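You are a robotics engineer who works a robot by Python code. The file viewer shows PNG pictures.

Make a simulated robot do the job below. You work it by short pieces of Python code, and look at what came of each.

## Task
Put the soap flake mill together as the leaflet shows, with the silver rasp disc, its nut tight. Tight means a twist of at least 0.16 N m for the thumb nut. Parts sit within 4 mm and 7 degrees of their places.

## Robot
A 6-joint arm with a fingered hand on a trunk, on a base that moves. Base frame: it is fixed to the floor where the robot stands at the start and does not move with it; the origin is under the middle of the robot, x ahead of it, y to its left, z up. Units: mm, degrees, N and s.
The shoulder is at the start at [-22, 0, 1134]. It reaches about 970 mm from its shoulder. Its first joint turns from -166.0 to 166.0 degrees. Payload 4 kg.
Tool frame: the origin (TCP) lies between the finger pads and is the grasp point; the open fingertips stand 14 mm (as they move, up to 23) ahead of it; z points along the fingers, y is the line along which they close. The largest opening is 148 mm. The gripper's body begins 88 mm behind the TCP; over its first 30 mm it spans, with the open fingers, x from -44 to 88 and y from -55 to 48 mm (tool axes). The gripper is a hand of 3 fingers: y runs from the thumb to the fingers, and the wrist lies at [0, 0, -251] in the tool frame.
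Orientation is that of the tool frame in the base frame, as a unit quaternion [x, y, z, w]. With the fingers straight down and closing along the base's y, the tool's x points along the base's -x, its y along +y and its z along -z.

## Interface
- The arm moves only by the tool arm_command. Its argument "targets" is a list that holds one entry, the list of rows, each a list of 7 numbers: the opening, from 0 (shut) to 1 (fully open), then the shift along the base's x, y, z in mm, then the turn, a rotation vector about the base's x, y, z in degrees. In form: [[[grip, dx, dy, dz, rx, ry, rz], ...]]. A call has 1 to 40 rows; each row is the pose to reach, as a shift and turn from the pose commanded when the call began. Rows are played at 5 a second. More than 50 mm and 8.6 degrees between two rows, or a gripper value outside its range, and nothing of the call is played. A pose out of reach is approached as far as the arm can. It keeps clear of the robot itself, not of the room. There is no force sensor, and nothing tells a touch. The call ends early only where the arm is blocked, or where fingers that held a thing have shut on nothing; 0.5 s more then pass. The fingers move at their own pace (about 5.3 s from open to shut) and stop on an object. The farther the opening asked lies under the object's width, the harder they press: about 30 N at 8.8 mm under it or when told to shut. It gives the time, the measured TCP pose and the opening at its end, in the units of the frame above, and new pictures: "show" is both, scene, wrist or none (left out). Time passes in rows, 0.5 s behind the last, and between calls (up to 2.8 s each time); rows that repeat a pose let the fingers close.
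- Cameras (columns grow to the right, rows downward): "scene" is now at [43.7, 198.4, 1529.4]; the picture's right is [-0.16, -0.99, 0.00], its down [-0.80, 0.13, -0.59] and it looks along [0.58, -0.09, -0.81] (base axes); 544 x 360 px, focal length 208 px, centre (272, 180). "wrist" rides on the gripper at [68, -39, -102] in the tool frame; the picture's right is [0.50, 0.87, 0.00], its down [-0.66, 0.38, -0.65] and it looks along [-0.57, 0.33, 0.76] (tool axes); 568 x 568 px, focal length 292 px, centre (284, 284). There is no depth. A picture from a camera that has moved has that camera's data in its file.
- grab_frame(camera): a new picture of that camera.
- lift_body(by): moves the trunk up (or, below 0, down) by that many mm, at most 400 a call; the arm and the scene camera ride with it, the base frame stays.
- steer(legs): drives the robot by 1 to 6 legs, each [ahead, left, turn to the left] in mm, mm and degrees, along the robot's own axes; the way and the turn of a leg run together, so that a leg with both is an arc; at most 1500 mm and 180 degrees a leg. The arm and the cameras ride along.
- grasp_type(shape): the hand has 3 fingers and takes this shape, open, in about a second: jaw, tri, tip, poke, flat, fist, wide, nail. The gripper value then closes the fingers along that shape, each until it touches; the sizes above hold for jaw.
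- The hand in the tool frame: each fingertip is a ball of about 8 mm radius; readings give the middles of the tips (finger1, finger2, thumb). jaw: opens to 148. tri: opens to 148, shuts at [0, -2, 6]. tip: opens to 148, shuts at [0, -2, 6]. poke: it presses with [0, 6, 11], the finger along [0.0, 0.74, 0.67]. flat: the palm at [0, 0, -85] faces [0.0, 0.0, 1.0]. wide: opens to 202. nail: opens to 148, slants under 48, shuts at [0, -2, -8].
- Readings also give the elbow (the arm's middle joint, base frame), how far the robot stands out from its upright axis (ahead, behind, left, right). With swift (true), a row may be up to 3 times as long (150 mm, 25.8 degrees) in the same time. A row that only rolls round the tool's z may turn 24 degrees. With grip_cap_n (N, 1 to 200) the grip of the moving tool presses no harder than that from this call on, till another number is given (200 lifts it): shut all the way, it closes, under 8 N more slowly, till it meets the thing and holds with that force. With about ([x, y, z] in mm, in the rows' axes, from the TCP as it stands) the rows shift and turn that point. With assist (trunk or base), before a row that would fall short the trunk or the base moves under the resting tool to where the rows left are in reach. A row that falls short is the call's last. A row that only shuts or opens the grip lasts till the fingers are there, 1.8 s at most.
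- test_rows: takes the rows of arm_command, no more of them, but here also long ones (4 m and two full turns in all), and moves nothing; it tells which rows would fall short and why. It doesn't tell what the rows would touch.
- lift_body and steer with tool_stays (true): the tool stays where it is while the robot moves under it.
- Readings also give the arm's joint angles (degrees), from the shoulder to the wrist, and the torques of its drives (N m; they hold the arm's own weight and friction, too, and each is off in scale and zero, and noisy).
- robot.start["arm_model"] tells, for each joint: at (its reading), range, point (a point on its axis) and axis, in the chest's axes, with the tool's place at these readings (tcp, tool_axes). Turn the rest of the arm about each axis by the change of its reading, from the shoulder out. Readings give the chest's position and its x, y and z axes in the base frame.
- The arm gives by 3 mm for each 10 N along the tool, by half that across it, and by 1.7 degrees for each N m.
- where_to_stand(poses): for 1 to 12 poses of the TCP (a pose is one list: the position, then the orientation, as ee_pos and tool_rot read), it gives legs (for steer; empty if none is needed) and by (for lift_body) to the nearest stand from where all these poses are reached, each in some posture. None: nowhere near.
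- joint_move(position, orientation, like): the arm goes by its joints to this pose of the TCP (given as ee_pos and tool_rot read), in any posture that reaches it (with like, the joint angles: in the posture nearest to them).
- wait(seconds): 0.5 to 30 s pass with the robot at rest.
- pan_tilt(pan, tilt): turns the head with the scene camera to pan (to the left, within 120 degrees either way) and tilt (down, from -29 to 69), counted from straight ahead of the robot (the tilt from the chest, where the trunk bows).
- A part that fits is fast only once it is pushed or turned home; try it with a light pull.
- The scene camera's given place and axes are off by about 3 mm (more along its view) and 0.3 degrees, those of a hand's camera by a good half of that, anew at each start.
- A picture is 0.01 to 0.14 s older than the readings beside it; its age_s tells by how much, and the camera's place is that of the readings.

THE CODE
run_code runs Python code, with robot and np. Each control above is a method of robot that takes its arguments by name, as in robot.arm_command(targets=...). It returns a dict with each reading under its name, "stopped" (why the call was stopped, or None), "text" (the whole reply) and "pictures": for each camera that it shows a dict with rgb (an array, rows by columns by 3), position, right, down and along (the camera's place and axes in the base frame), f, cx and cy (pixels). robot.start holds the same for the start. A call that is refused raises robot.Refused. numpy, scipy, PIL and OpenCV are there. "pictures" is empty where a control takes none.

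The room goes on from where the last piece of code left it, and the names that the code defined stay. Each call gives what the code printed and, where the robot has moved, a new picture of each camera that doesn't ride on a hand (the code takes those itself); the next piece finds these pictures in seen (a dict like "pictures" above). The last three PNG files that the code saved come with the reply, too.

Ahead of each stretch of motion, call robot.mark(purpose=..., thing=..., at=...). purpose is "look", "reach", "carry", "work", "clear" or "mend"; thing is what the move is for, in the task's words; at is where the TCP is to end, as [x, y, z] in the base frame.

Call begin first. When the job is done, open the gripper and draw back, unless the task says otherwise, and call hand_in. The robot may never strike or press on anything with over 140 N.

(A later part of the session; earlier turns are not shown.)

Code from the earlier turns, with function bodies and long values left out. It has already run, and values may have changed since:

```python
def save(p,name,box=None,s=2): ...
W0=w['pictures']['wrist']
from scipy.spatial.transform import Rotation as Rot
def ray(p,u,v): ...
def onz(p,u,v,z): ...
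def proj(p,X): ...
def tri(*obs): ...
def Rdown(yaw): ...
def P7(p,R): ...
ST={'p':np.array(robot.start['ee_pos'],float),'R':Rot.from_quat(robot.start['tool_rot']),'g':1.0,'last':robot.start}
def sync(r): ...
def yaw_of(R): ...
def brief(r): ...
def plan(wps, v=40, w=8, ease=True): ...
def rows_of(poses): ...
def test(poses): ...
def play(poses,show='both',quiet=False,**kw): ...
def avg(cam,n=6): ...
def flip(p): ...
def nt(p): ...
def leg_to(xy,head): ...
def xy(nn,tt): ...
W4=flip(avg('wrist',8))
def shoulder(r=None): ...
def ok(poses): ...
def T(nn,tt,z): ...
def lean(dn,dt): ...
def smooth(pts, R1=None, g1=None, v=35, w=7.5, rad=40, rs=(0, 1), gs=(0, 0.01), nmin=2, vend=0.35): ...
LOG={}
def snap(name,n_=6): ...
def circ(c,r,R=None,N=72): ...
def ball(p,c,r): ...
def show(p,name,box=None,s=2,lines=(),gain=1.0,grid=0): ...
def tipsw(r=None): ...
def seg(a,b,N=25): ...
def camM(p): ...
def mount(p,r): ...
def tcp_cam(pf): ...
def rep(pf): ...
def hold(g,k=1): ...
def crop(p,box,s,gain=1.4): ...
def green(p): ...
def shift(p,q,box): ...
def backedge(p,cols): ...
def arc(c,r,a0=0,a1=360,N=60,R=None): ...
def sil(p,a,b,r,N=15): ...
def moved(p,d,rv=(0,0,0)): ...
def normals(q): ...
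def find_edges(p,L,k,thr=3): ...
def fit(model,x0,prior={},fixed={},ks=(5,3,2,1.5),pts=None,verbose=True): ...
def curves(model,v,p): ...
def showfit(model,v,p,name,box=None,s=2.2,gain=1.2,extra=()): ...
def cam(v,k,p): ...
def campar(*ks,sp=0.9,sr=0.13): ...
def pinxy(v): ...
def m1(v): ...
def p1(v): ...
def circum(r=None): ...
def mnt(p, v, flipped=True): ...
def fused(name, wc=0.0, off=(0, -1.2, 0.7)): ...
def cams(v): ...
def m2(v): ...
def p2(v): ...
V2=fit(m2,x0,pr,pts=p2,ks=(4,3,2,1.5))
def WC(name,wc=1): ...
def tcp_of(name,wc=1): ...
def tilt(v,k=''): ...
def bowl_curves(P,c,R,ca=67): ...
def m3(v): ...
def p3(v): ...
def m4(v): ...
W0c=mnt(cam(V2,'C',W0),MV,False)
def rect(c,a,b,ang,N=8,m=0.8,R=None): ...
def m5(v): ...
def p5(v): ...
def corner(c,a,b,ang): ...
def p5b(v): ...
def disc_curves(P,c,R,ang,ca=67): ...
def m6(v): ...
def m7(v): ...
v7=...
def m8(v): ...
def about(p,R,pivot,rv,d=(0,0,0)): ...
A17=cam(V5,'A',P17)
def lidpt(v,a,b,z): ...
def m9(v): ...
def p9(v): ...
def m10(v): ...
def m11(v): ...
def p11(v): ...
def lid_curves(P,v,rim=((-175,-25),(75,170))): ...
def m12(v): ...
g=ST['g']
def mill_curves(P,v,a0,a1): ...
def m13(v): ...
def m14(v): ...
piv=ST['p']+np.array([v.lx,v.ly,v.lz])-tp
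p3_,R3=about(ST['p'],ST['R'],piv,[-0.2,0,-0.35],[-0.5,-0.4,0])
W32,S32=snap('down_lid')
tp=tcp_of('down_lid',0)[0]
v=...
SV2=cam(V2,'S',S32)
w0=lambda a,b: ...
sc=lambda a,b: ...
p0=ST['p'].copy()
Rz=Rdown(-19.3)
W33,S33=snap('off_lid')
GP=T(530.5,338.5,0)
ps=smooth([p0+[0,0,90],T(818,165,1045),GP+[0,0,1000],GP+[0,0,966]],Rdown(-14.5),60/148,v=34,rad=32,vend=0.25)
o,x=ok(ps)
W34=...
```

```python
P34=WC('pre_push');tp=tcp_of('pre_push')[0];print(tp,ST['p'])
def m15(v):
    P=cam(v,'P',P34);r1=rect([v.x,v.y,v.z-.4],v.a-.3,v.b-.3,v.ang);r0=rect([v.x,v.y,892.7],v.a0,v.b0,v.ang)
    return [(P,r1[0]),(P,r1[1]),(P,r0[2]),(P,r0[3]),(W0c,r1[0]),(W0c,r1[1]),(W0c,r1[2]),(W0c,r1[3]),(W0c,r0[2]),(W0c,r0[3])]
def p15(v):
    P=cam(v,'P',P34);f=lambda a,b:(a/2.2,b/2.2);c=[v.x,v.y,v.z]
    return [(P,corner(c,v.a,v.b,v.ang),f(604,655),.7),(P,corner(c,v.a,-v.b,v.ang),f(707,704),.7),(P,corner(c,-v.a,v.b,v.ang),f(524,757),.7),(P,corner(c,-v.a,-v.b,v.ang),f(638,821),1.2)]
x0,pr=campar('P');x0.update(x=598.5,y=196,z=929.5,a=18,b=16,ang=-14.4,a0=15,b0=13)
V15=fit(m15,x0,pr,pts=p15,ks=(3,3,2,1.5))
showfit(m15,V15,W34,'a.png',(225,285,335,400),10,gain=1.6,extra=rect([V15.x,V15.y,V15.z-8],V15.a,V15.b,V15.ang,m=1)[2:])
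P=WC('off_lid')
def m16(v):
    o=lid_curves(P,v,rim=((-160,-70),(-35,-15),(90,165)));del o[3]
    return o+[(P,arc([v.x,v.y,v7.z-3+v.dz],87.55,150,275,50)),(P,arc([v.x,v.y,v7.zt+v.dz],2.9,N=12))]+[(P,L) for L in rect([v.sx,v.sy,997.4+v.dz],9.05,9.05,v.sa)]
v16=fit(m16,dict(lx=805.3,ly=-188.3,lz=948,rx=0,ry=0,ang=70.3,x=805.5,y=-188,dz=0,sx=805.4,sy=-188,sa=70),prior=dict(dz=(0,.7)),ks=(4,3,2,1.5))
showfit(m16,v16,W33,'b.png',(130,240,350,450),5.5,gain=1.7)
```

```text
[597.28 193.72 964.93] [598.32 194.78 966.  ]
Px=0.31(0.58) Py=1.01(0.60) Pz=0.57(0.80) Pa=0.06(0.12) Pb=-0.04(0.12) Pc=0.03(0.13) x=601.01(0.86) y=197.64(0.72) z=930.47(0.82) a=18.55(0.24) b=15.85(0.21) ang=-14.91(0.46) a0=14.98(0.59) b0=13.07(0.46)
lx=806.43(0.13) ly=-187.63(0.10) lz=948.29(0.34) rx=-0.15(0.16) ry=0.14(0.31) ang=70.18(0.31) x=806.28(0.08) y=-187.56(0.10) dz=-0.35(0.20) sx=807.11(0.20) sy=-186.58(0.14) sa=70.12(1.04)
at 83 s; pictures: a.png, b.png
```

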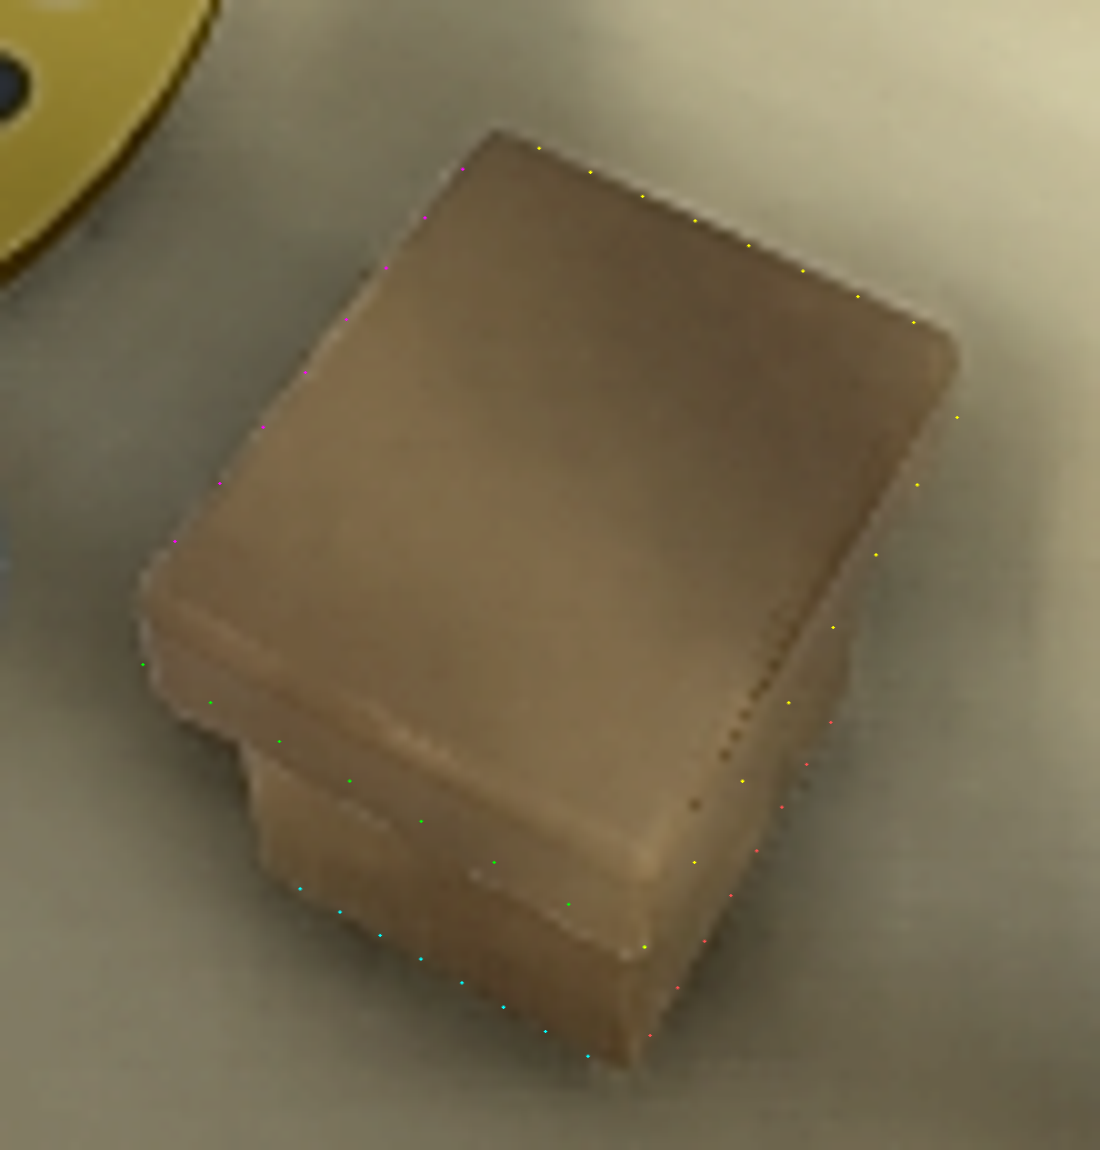

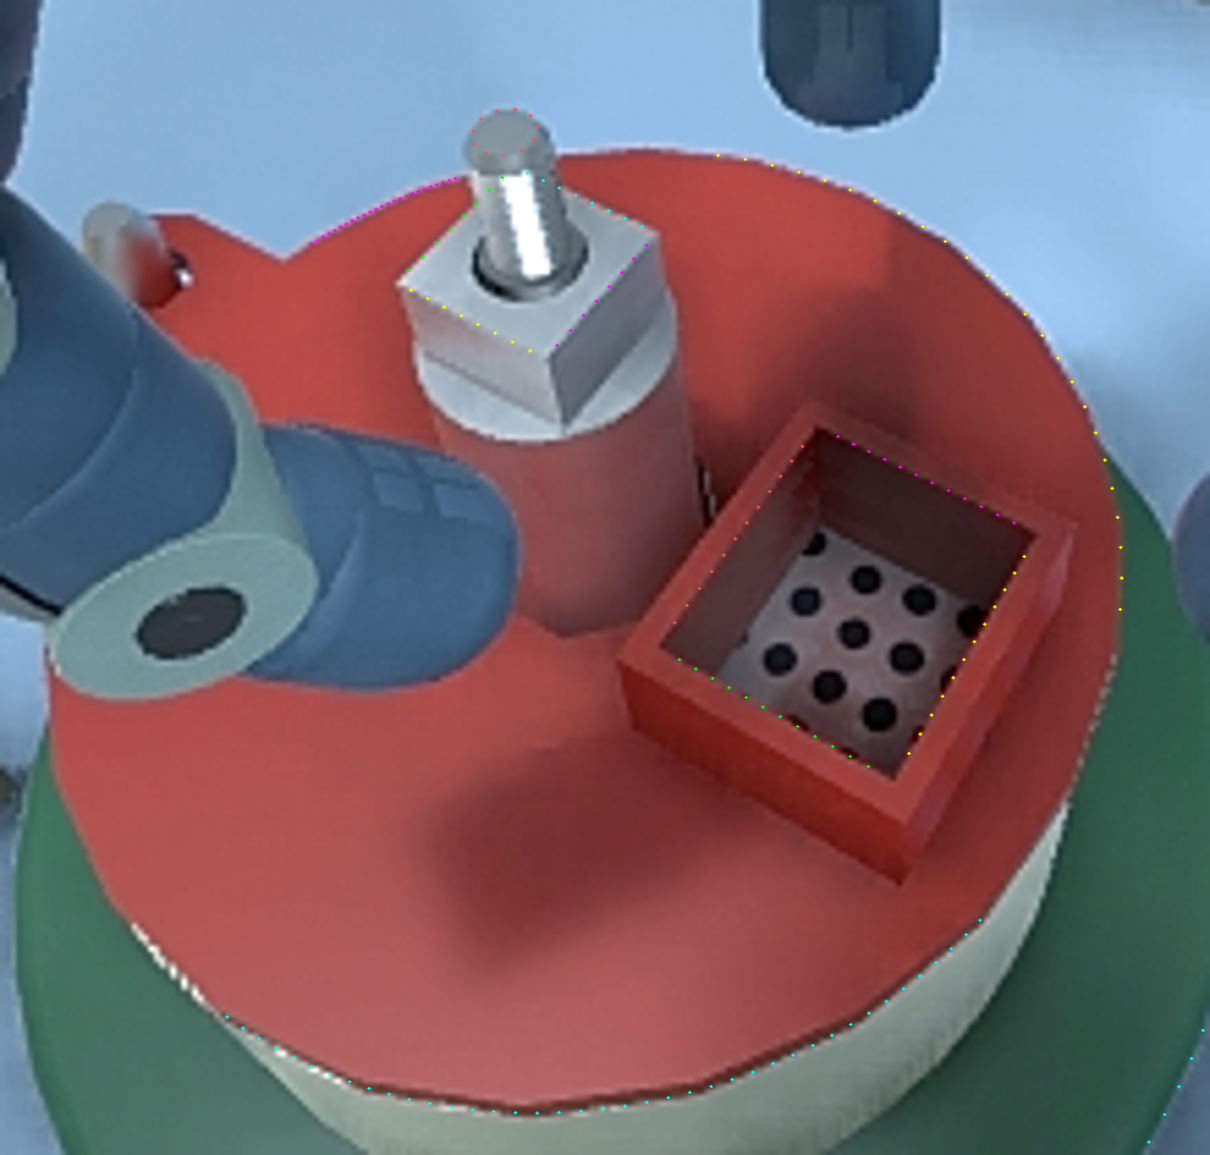

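```python
GP=np.array([601.3,196.3,931.0]);Rz=Rdown(-14.4)
ps=smooth([GP+[0,0,22],GP],Rz,54/148,v=13,rad=8)+[(GP,Rz,16/148)]*2
r=play(ps,grip_cap_n=12);W35,S35=snap('grip_push');rep(W35)
P=WC('grip_push',0);tp=tcp_of('grip_push',0)[0];print(tp)
def push_curves(P,v,k='p'):
    R=tilt(v,k)*Rot.from_euler('z',v[k+'ang'],degrees=True);c=np.array([v.px,v.py,v.pz]);z=R.apply([0,0,1])
    r1=rect(c-.4*z,V15.a-.3,V15.b-.3,0,12,R=R);r0=rect(c-37.8*z,15,13.05,0,10,R=R);r2=rect(c-9.7*z,V15.a-.2,V15.b-.2,0,10,R=R)
    return [(P,r1[0]),(P,r1[1]),(P,r0[2]),(P,r0[3]),(P,r2[2]),(P,r2[3])]
def m17(v): return push_curves(P,v)
v17=fit(m17,dict(px=601,py=197.6,pz=930.5,prx=0,pry=0,pang=-14.6),prior=dict(prx=(0,.5),pry=(0,.5),pz=(930.5,.7)),ks=(5,4,3,1.5))
showfit(m17,v17,W35,'a.png',(190,220,380,400),6.5,gain=1.5)
```

```text
t 85.3 stop None pos [602.3, 196.4, 929.7] ypr [-14.25  -0.24  -0.09] w 36.4
  tips [[24.0, 10.9, 6.2], [-24.2, 9.6, 4.8], [-0.4, -18.8, 3.4]]
  q [-41.3, 27.6, 0.0, 108.6, -7.8, 38.6, -42.1] tau [-0.83, -17.55, -0.38, -5.13, -0.09, -0.1, -0.01] elbow [395.2, 68.0, 1426.6]
cam tcp [601.58 195.31 929.89] [-14.34  -0.27  -0.19]  minus cmd [ 0.28 -0.99 -1.11] [-0.25 -0.22  0.06]
[601.94 195.86 929.8 ]
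px=602.26(0.34) py=198.17(0.22) pz=930.65(0.47) prx=-0.09(0.49) pry=-0.17(0.37) pang=-17.01(0.64)
at 85 s; pictures: scene, a.png
```

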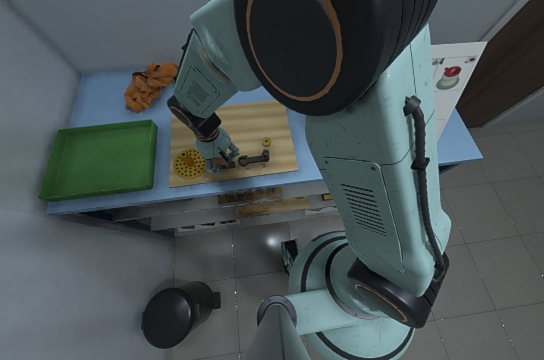

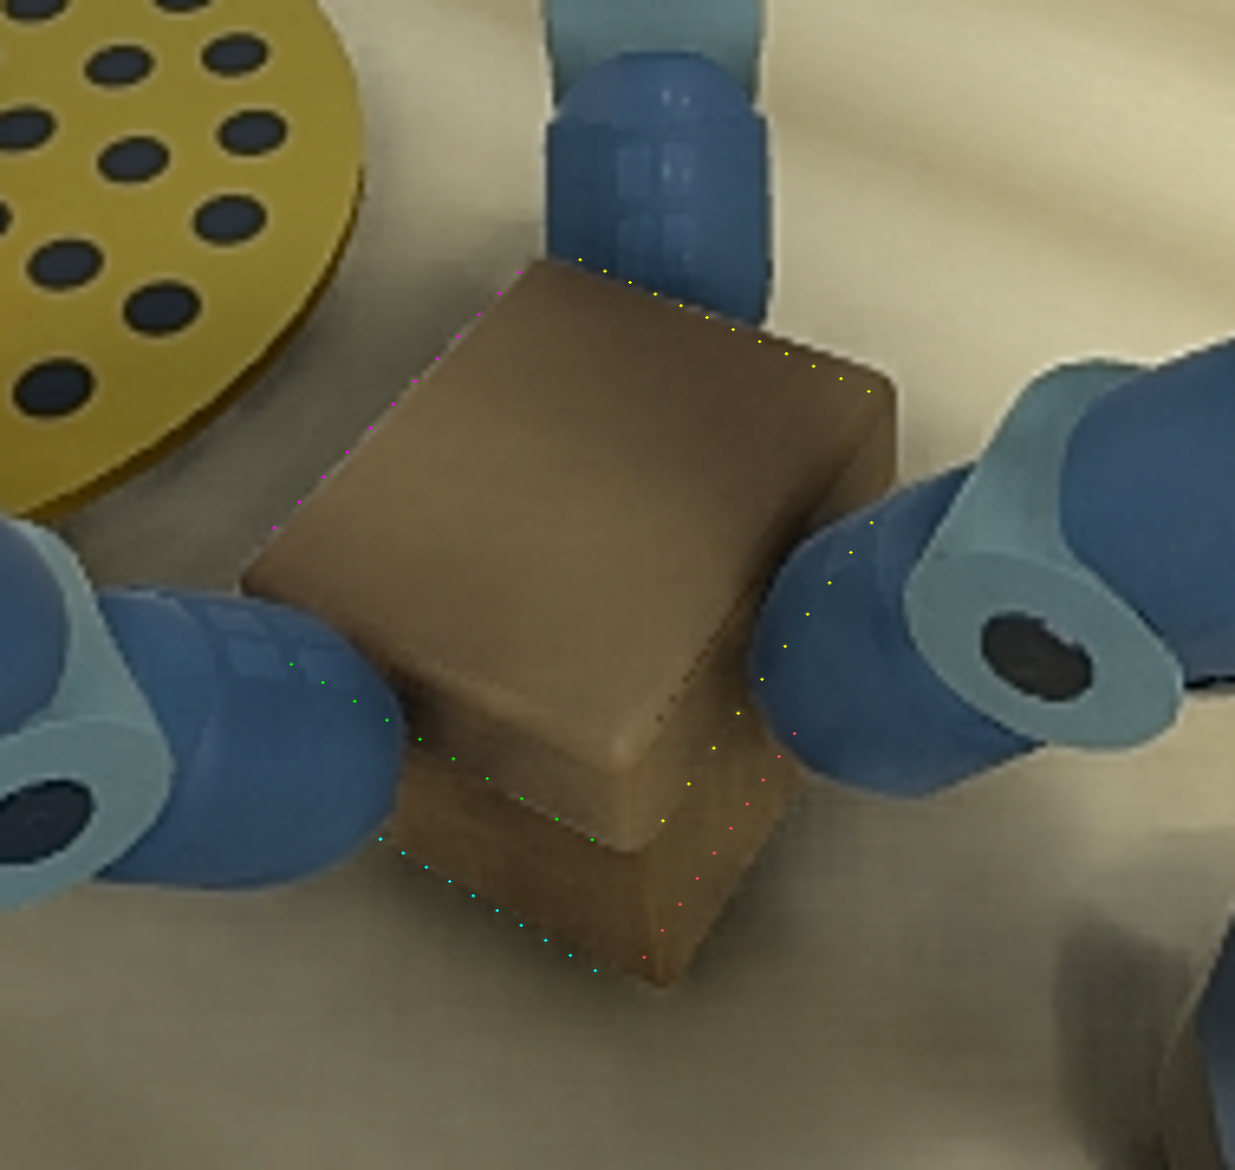

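```python
def ppt(v,a,b,c,k='p'): return np.array([v.px,v.py,v.pz])+(tilt(v,k)*Rot.from_euler('z',v[k+'ang'],degrees=True)).apply([a,b,c])
f=lambda a,b:(190+a/6.5,220+b/6.5)
def p17(v): return [(P,ppt(v,18.3,15.6,-.3),f(537,254),.6),(P,ppt(v,18.3,-15.6,-.3),f(897,378),.6),(P,ppt(v,-18.3,15.6,-.3),f(236,573),.6),(P,ppt(v,-15,-13,-37.8),f(666,991),.6),(P,ppt(v,-18.3,-15.6,-9.8),f(630,857),.8)]
v17=fit(m17,dict(px=601.5,py=197.6,pz=931,prx=-5,pry=1,pang=-14.6),pts=p17,ks=(0.5,3,2,1.5))
showfit(m17,v17,W35,'a.png',(190,220,380,400),6.5,gain=1.5,extra=[ball(P,tp+Rz.apply(c),5.5) for c in r['fingertips']])
```

```text
px=602.48(0.31) py=199.26(0.17) pz=930.94(0.33) prx=-7.22(0.42) pry=0.51(0.43) pang=-17.29(0.42)
at 85 s; pictures: a.png
```

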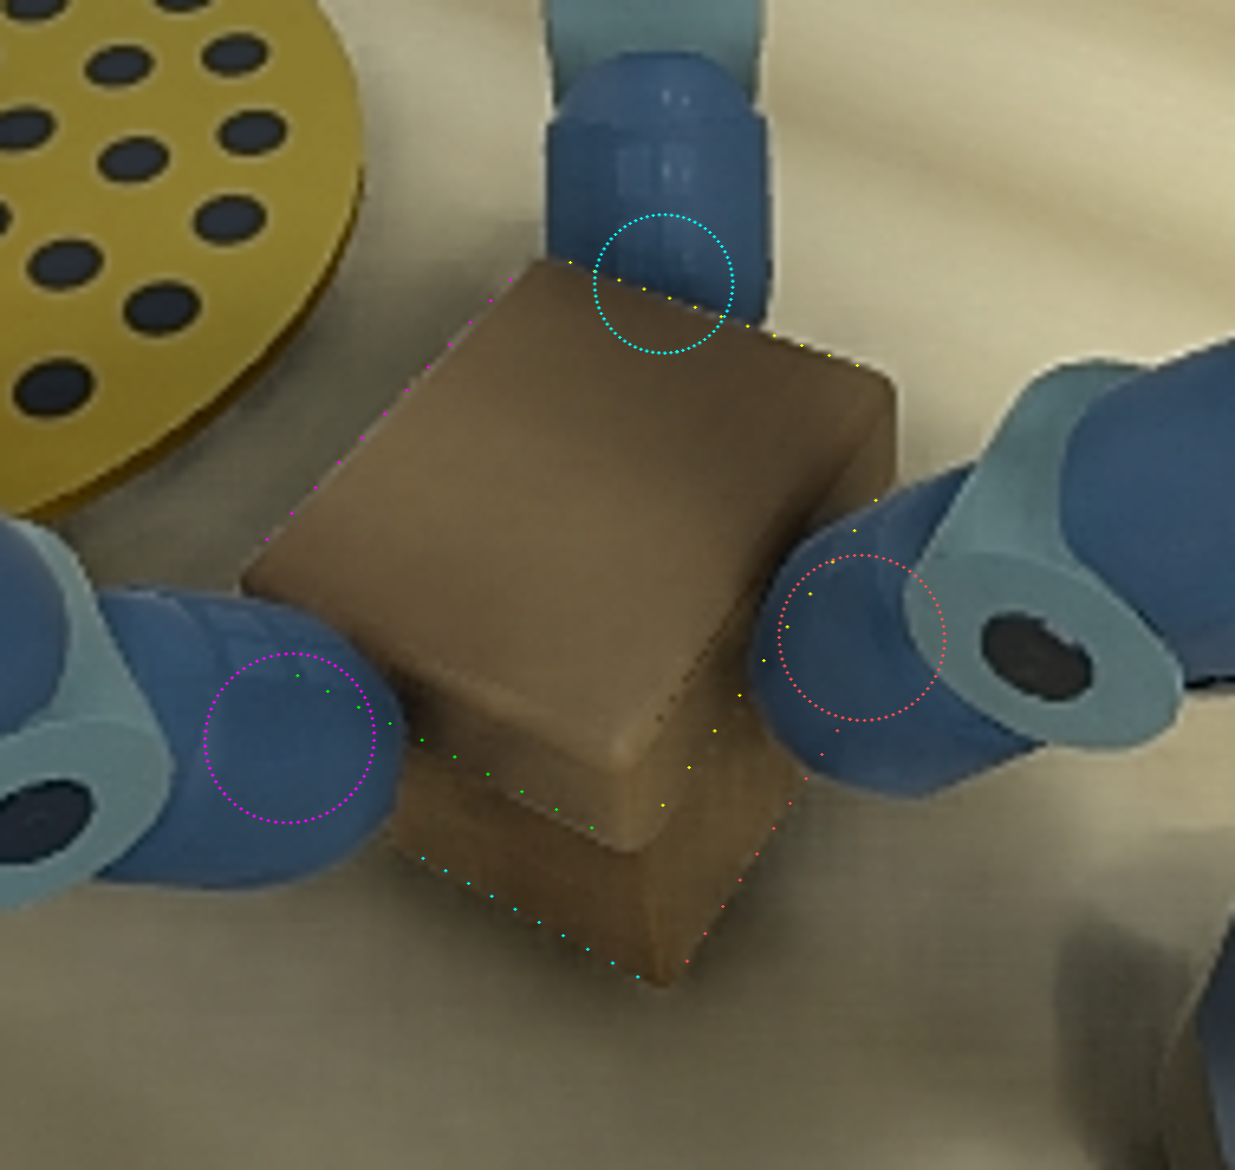

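```python
g=ST['g'];CH=np.array([793.1,-222.2,965.3])
robot.mark(purpose='carry',thing='pusher, into the chute',at=[793,-225,975])
r=play([(GP+[0,0,k],Rz,g) for k in (4,14,28)]);W36,S36=snap('lift_push')
P=WC('lift_push');tp2,Rm=tcp_of('lift_push');print(tp2)
x0=dict(v17);d=tp2-tp;x0.update(px=v17.px+d[0],py=v17.py+d[1],pz=v17.pz+d[2])
v=fit(m17,x0,ks=(3,3,2,1.5));v18=v
Rp=tilt(v,'p')*Rot.from_euler('z',v.pang,degrees=True);Q=Rot.from_euler('z',70.2-90,degrees=True)*Rp.inv()
H=CH+[0,0,37.8+7]+Q.apply(tp2-np.array([v.px,v.py,v.pz]))+[0.5,0.8,0.5];print(H,Q.as_rotvec(degrees=True))
if abs(v.prx-v17.prx)<4 and abs(v.pry-v17.pry)<4:
    ps=smooth([GP+[0,0,75],T(815,165,1074),[H[0],H[1],1074],H],Q*Rz,v=30,w=7,rad=22,rs=(0.05,0.8),vend=0.2);print(len(ps))
    print(np.array([np.r_[np.linalg.norm(p[:2]-H[:2]),p[2]-37.5] for p,_,_ in ps[-8:]]).T)
    o,x=ok(ps);print(x)
    r=play(ps);W37,S37=snap('hover_push');rep(W37)
    show(W37,'a.png',(100,200,420,500),4,gain=1.5)
else: showfit(m17,v,W36,'a.png',(190,220,380,400),6.5,gain=1.5)
```

```text
t 86.4 stop None pos [601.8, 196.5, 960.2] ypr [-14.25  -0.24  -0.09] w 34.7
  tips [[24.0, 10.9, 6.2], [-22.2, 12.0, 5.4], [-0.7, -19.2, 3.7]]
  q [-41.7, 24.5, 0.0, 107.9, -7.3, 42.4, -42.4] tau [-0.15, -16.79, -0.29, -5.48, -0.06, -0.06, -0.04] elbow [377.1, 57.6, 1440.5]
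[601.45 195.99 959.84]
px=601.70(0.34) py=199.71(0.23) pz=961.31(0.42) prx=-5.24(0.49) pry=-0.51(0.41) pang=-13.05(0.57)
[ 792.92 -224.92 1008.8 ] [ 5.27  0.2  -6.74]
24
[[ 104.82   75.42   46.02   16.64    0.04    0.      0.      0.  ]
 [1036.5  1036.5  1036.5  1036.08 1015.4   991.88  977.18  971.3 ]]
every row is in reach
t 91.6 stop None pos [791.8, -227.5, 1007.7] ypr [-21.15   1.72   4.81] w 35.8
  tips [[22.7, 10.1, 5.3], [-24.7, 12.3, 5.4], [-0.1, -17.9, 3.6]]
  q [6.8, 45.3, 0.0, 56.4, 5.8, 73.0, -90.9] tau [0.84, -24.46, -0.39, -7.11, -0.05, -0.11, -0.02] elbow [476.0, -131.3, 1329.7]
cam tcp [ 791.32 -227.65 1007.54] [-21.19   1.76   4.72]  minus cmd [-1.6  -2.73 -1.26] [-0.23  0.05 -0.11]
at 92 s; pictures: scene, a.png
```

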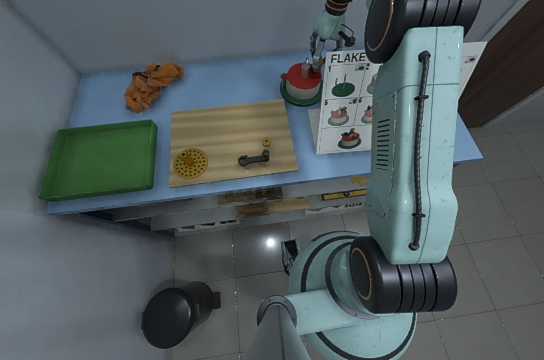

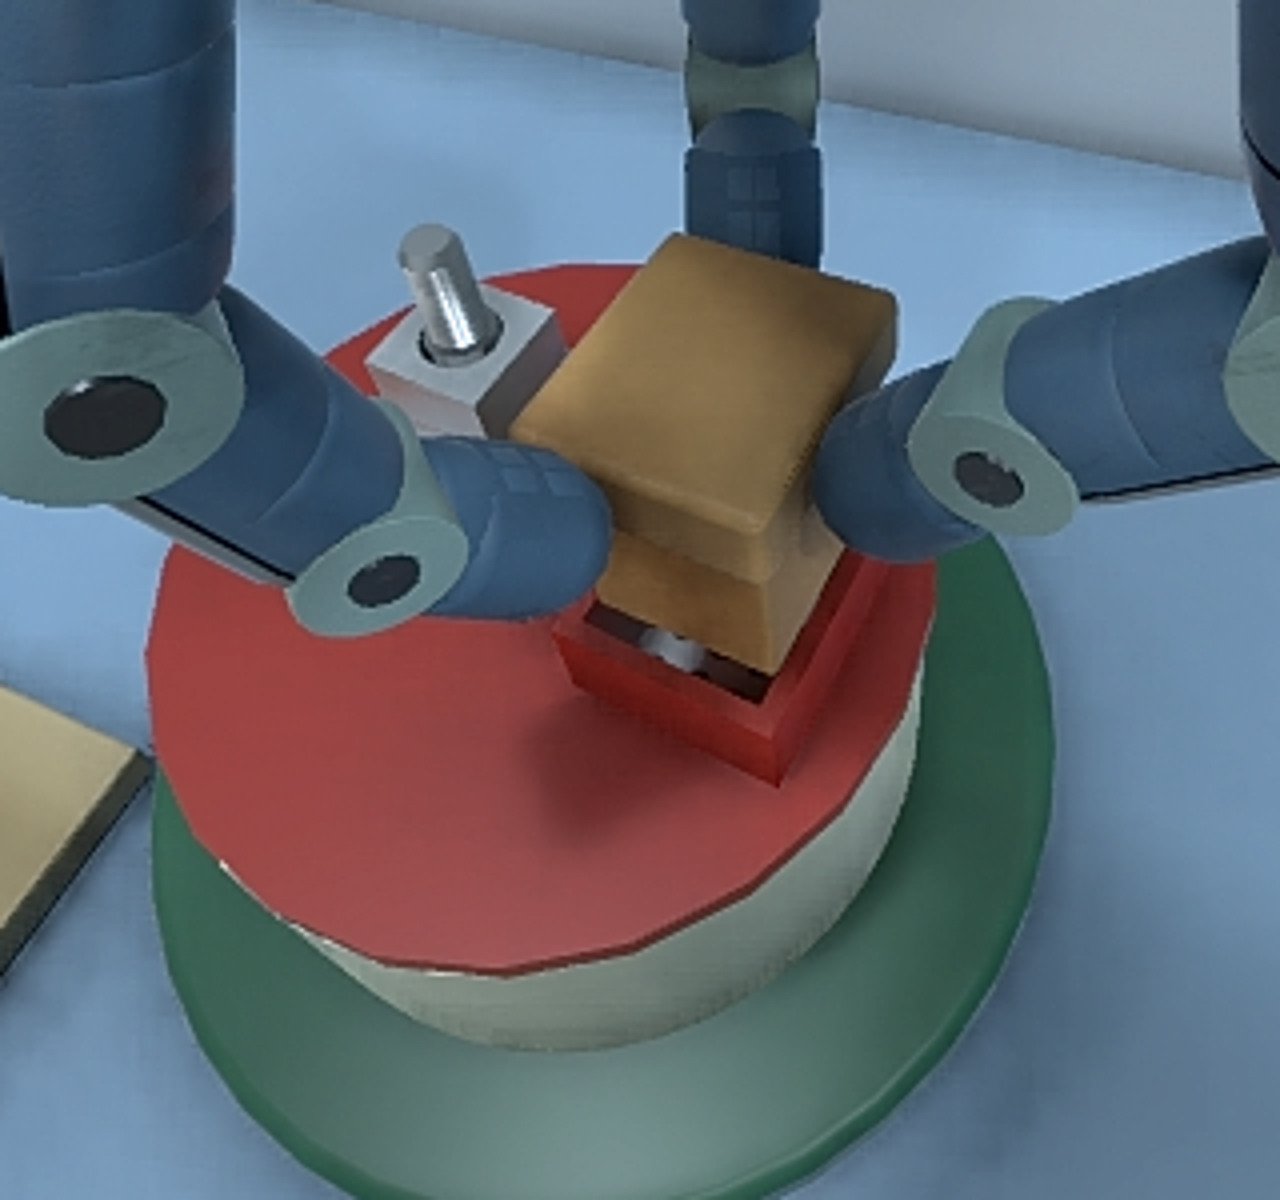

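```python
P=WC('hover_push');tp=tcp_of('hover_push')[0];print(tp)
f=lambda a,b:(100+a/4,200+b/4)
def chute_c(v): return corner([v.lx,v.ly,v.lz+17.06],-36,0,v.ang)
def m18(v):
    pc=push_curves(P,v)[:3]+[(P,seg(ppt(v,-14,-13.05,-37.8),ppt(v,6,-13.05,-37.8),12)),(P,seg(ppt(v,-18.35,-14,-9.7),ppt(v,-18.35,0,-9.7),8)),(P,seg(ppt(v,-14.8,-12.85,-18),ppt(v,-14.8,-12.85,-36),8))]
    ch=rect(chute_c(v),13.94,15.88,v.ang,12)
    return pc+[(P,ch[1]),(P,arc([v.lx,v.ly,v.lz-4.4],63.25,150,250,50)),(P,arc([v.lx,v.ly,v.lz-948.3+v7.z-3],87.55,150,275,50)),(P,arc([v.lx,v.ly,v.lz-948.3+v7.zt-.3],2.9,N=12))]
def p18(v): return [(P,ppt(v,18.3,15.6,-.3),f(673,230),.6),(P,ppt(v,18.3,-15.6,-.3),f(897,295),.6),(P,ppt(v,-18.3,15.6,-.3),f(508,428),.6),(P,ppt(v,-15,-13,-37.8),f(776,677),.6),(P,ppt(v,-18.3,-15.6,-9.8),f(762,586),.8),(P,corner(chute_c(v),-13.94,15.88,v.ang),f(761,704),.5),(P,corner(chute_c(v),13.94,15.88,v.ang),f(582,622),.5),(P,corner(chute_c(v)-[0,0,17.06],-16.7,18.64,v.ang),f(780,787),.5)]
v=fit(m18,dict(px=792.5,py=-223,pz=1009,prx=-2,pry=0,pang=-20,lx=805.3,ly=-188.3,lz=948.3,ang=70.2),prior=dict(lz=(948.3,.7),ang=(70.2,.3)),pts=p18,ks=(0.5,3,2,1.5))
print('bottom',ppt(v,0,0,-37.8),'chute',chute_c(v))
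showfit(m18,v,W37,'a.png',(190,245,350,410),7.5,gain=1.6)
```

```text
[ 792.01 -227.09 1008.25]
px=794.80(0.30) py=-223.22(0.16) pz=1009.50(0.30) prx=-0.62(0.35) pry=2.47(0.39) pang=-19.29(0.32) lx=805.66(0.06) ly=-187.14(0.08) lz=948.25(0.18) ang=70.52(0.15)
bottom [ 793.18 -223.63  971.74] chute [ 793.65 -221.08  965.31]
at 92 s; pictures: a.png
```

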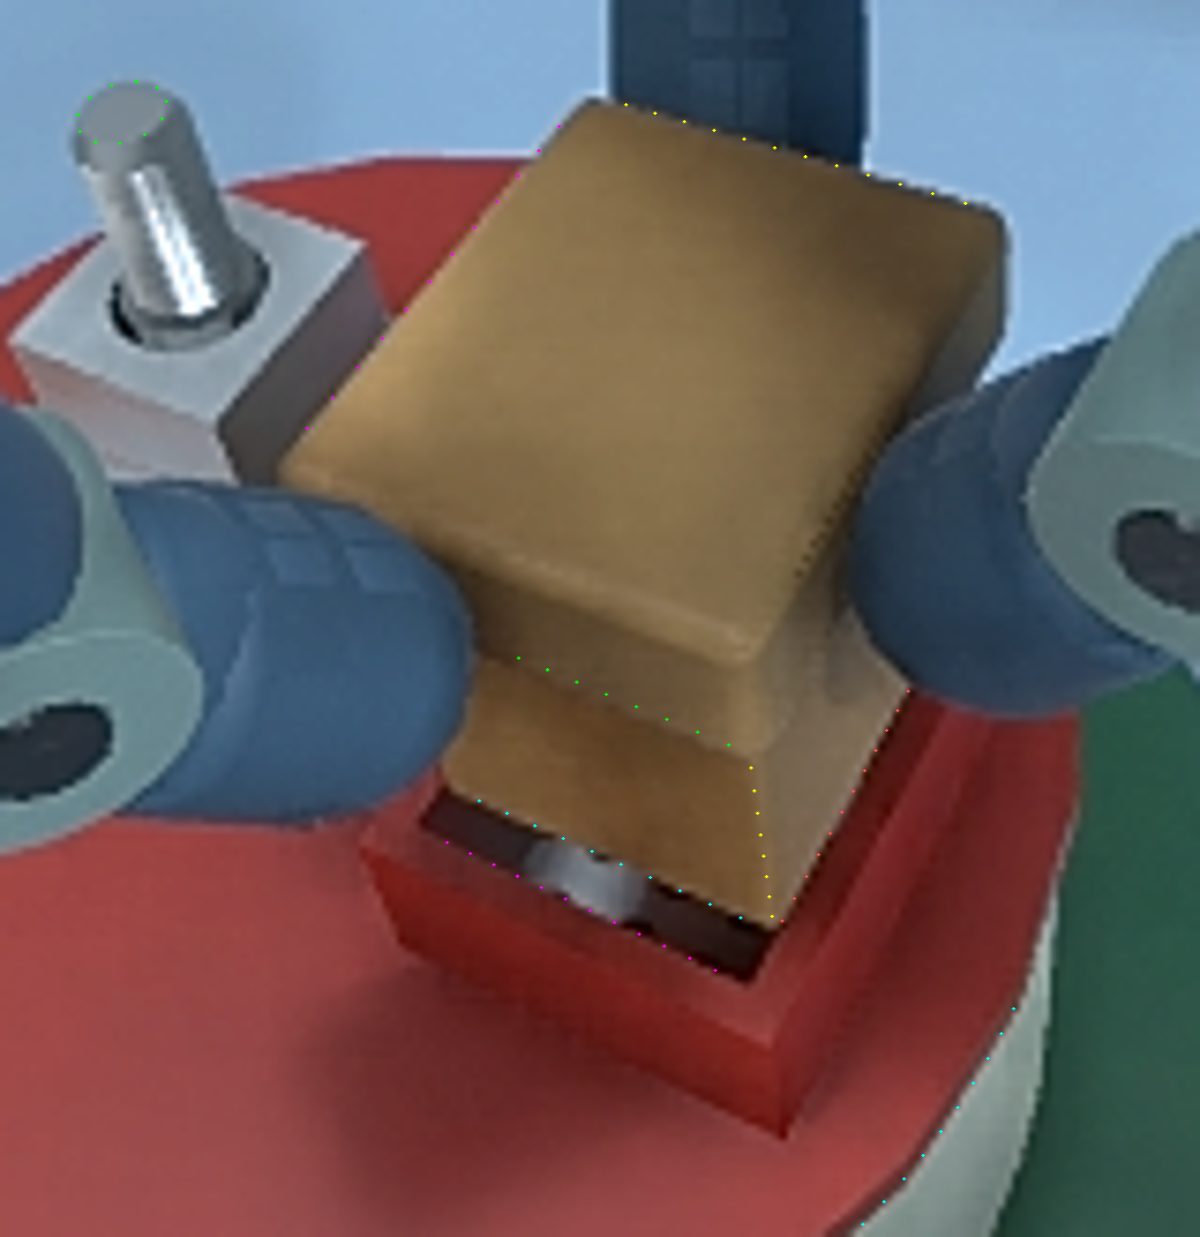

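```python
def push_step(name,dz,gain=1.0,rot=True):
    global v,tp,P,r
    b=ppt(v,0,0,-37.8);e=chute_c(v)-b;rv=[-v.prx,-v.pry,v.ang-90-v.pang] if rot else [0,0,0]
    p1,R1=about(ST['p'],ST['R'],ST['p']+b-tp,rv,[e[0]*gain,e[1]*gain,0])
    r=play([(p1+[0,0,-k],R1,g) for k in dz]);snap(name)
    P=WC(name,0);tp2=tcp_of(name,0)[0];Q=Rot.from_rotvec(rv,degrees=True);c=tp2+Q.apply(np.array([v.px,v.py,v.pz])-tp);tp=tp2
    x0=dict(v);x0.update(px=c[0],py=c[1],pz=c[2],prx=v.prx+rv[0],pry=v.pry+rv[1],pang=v.pang+rv[2])
    v=fit(m18,x0,prior=dict(lz=(948.3,.7),ang=(70.3,.2)),ks=(3,3,2,1.5));print('err',chute_c(v)-ppt(v,0,0,-37.8),'tcp-cmd',tp-ST['p'])
    showfit(m18,v,LOG[name]['W'],'a.png',(190,235,350,410),6,gain=1.6)
push_step('push2',(1,2.5,4),0.75)
```

```text
t 92.7 stop None pos [793.3, -224.1, 1004.7] ypr [-21.23  -0.16   5.98] w 35.2
  tips [[22.7, 10.1, 5.3], [-24.7, 12.3, 5.4], [-0.1, -17.9, 3.6]]
  q [7.1, 43.4, 0.0, 60.8, 7.5, 68.6, -92.3] tau [1.07, -23.48, -0.59, -7.0, 0.05, 0.0, 0.0] elbow [467.7, -128.1, 1342.2]
px=794.48(0.32) py=-220.36(0.26) pz=1006.32(0.34) prx=0.44(0.49) pry=-0.85(0.36) pang=-19.33(0.40) lx=806.18(0.06) ly=-187.41(0.08) lz=948.10(0.17) ang=70.41(0.15)
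err [-0.94 -1.26 -3.36] tcp-cmd [ 0.87 -0.59 -0.14]
at 93 s; pictures: scene, a.png
```

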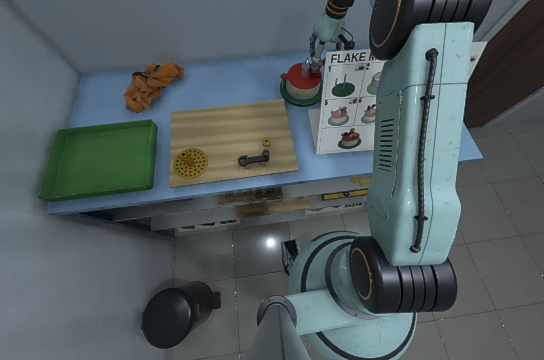

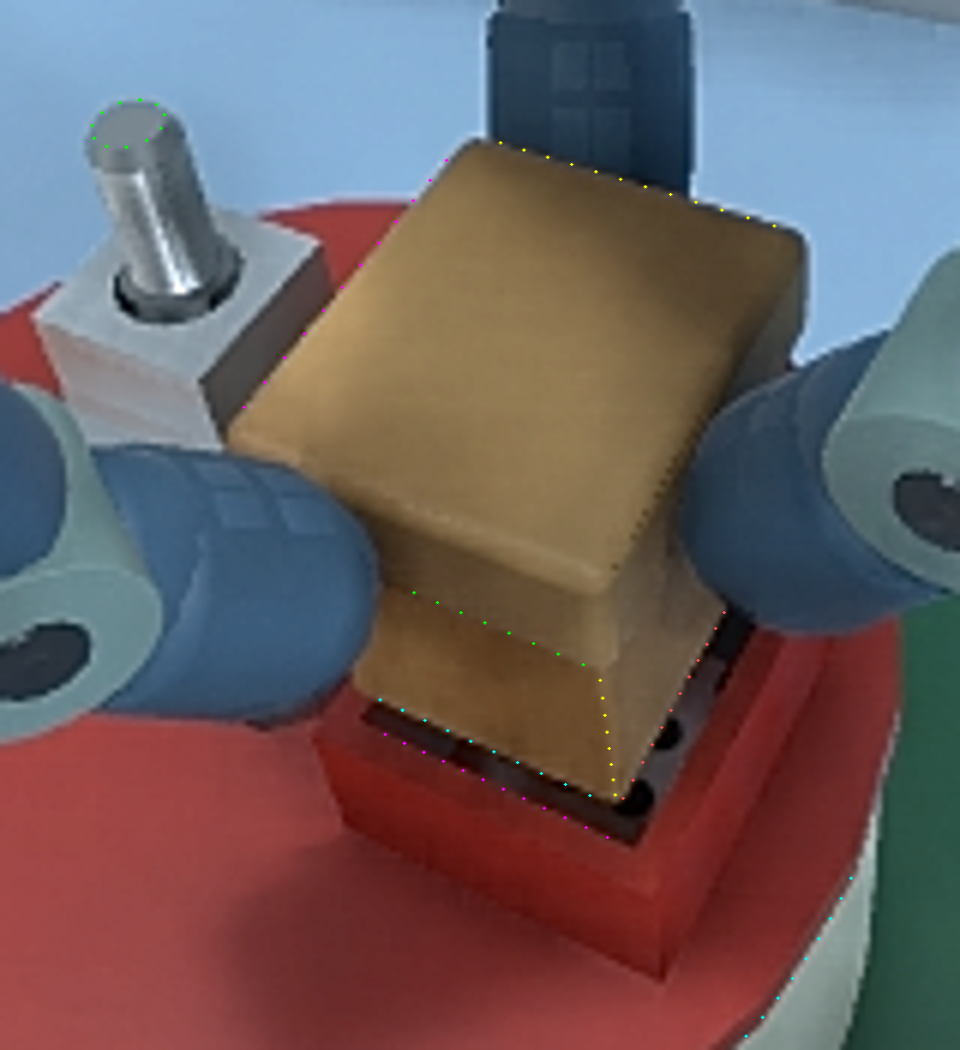

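```python
push_step('push3',(0.3,1.2,3,5.5,8),0.9,rot=False)
```

```text
t 94.0 stop None pos [789.9, -225.7, 999.3] ypr [-21.28  -0.57   6.29] w 35.6
  tips [[22.7, 10.1, 5.3], [-25.0, 12.4, 4.8], [0.1, -18.8, 2.7]]
  q [7.3, 43.5, 0.0, 61.5, 7.7, 67.7, -92.6] tau [0.28, -18.47, -0.7, -3.88, 0.07, -0.12, -0.08] elbow [462.8, -129.2, 1341.4]
px=791.82(0.38) py=-222.92(0.25) pz=1002.02(0.36) prx=2.87(0.45) pry=-2.66(0.43) pang=-18.93(0.39) lx=805.23(0.06) ly=-188.57(0.08) lz=946.81(0.18) ang=70.37(0.17)
err [-0.44 -1.45 -0.44] tcp-cmd [-0.39 -1.58  2.71]
at 94 s; pictures: scene, a.png
```

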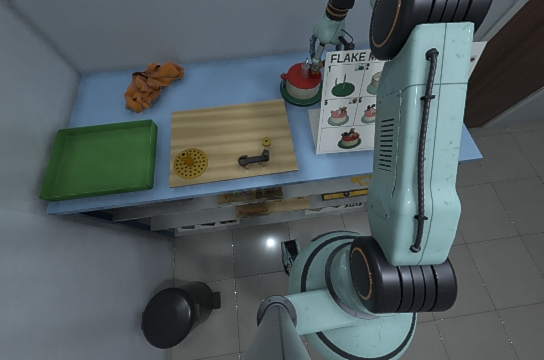

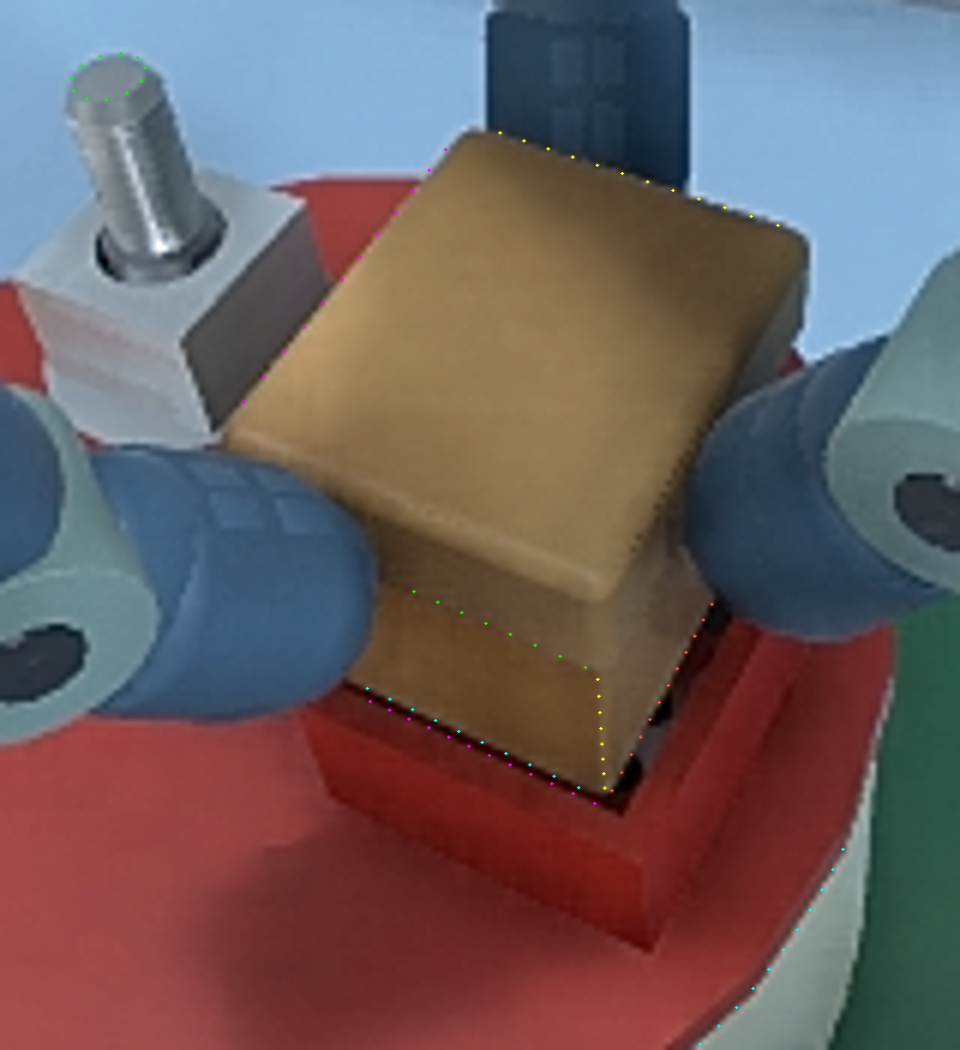

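```python
robot.mark(purpose='mend',thing='pusher, caught on the chute rim',at=[791,-225,999])
v=type(v)({**v});b=ppt(v,0,0,-37.8);e=chute_c(v)-b
p1,R1=about(ST['p'],ST['R'],ST['p']+b-tp,[-1.6,1.6,0],[e[0],e[1]-0.2,0])
r=play([(ST['p']+[0,-0.5,3],ST['R'],g),(p1+[0,0,3.5],R1,g)]);snap('push4')
def push_meas(name):
    global v,tp,P
    P=WC(name,0);tp2=tcp_of(name,0)[0];c=tp2+np.array([v.px,v.py,v.pz])-tp;tp=tp2
    x0=dict(v);x0.update(px=c[0],py=c[1],pz=c[2],prx=0,pry=0,lz=948,lx=805.5,ly=-188)
    v=fit(m18,x0,prior=dict(lz=(948,.7),ang=(70.3,.2)),ks=(4,3,2,1.5));print('err',chute_c(v)-ppt(v,0,0,-37.8),'tcp-cmd',tp-ST['p'])
    showfit(m18,v,LOG[name]['W'],'a.png',(190,235,350,410),6,gain=1.6)
push_meas('push4')
```

```text
t 94.8 stop None pos [791.7, -225.1, 999.9] ypr [-21.2    0.69   4.3 ] w 35.7
  tips [[22.8, 12.2, 5.2], [-25.3, 11.7, 6.0], [0.1, -18.8, 2.7]]
  q [6.5, 44.3, 0.0, 59.6, 5.5, 69.7, -90.8] tau [0.91, -23.84, -0.31, -6.52, -0.08, -0.05, 0.05] elbow [472.9, -126.6, 1335.9]
px=792.73(0.32) py=-221.73(0.26) pz=1001.90(0.36) prx=-0.36(0.50) pry=0.03(0.35) pang=-19.30(0.39) lx=804.59(0.06) ly=-187.88(0.08) lz=947.92(0.16) ang=70.40(0.17)
err [-0.2   0.17  0.87] tcp-cmd [-0.53 -0.37 -0.35]
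at 95 s; pictures: scene, a.png
```

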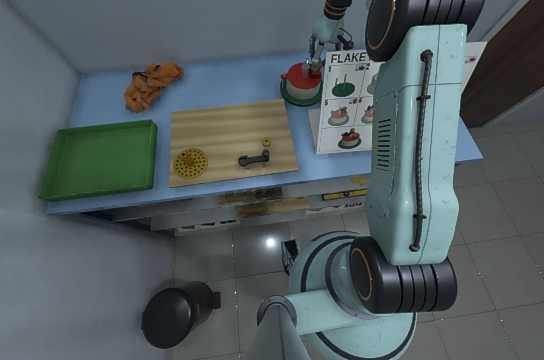

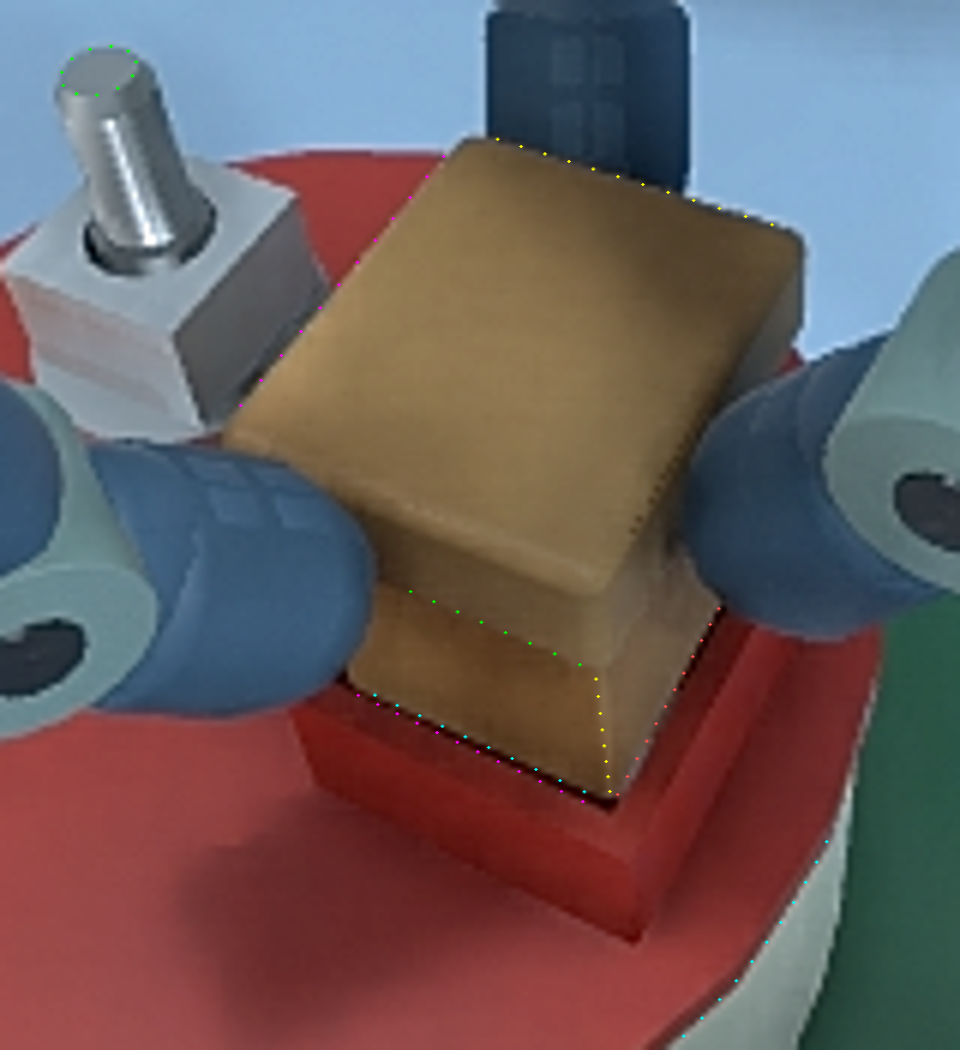

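```python
p0=ST['p'].copy();R1=ST['R']
robot.mark(purpose='carry',thing='pusher, into the chute',at=(p0-[0,0,26.3]).tolist())
r=play([(p0+[0,0,-k],R1,g) for k in (2.5,7,13,19,24,26.3)]);W38,S38=snap('down_push');rep(W38)
P=WC('down_push',0);show(P,'a.png',(140,170,400,420),4.5,rect([792.8,-221.8,975.4],18.3,15.6,-19.6),gain=1.5)
# crank, from the pictures taken at the pusher
P35=WC('grip_push',0);P36=WC('lift_push');A34=cam(V15,'P',P34)
show(W34,'b.png',(345,345,568,555),5.5,gain=2.0);show(W35,'c.png',(345,280,568,555),4.5,gain=2.0)
```

```text
t 96.4 stop None pos [790.0, -224.9, 975.1] ypr [-21.21   0.48   4.46] w 37.4
  tips [[22.8, 12.2, 5.2], [-24.5, 11.3, 5.2], [0.1, -18.8, 2.7]]
  q [6.6, 45.5, 0.0, 61.5, 5.7, 66.3, -91.2] tau [1.04, -21.22, -0.39, -5.6, -0.04, -0.03, -0.05] elbow [475.2, -127.2, 1333.8]
cam tcp [ 790.07 -224.75  976.13] [-21.25   0.32   4.4 ]  minus cmd [-1.32  0.44  2.05] [-0.07 -0.3  -0.  ]
at 96 s; pictures: scene, a.png, b.png, c.png
```

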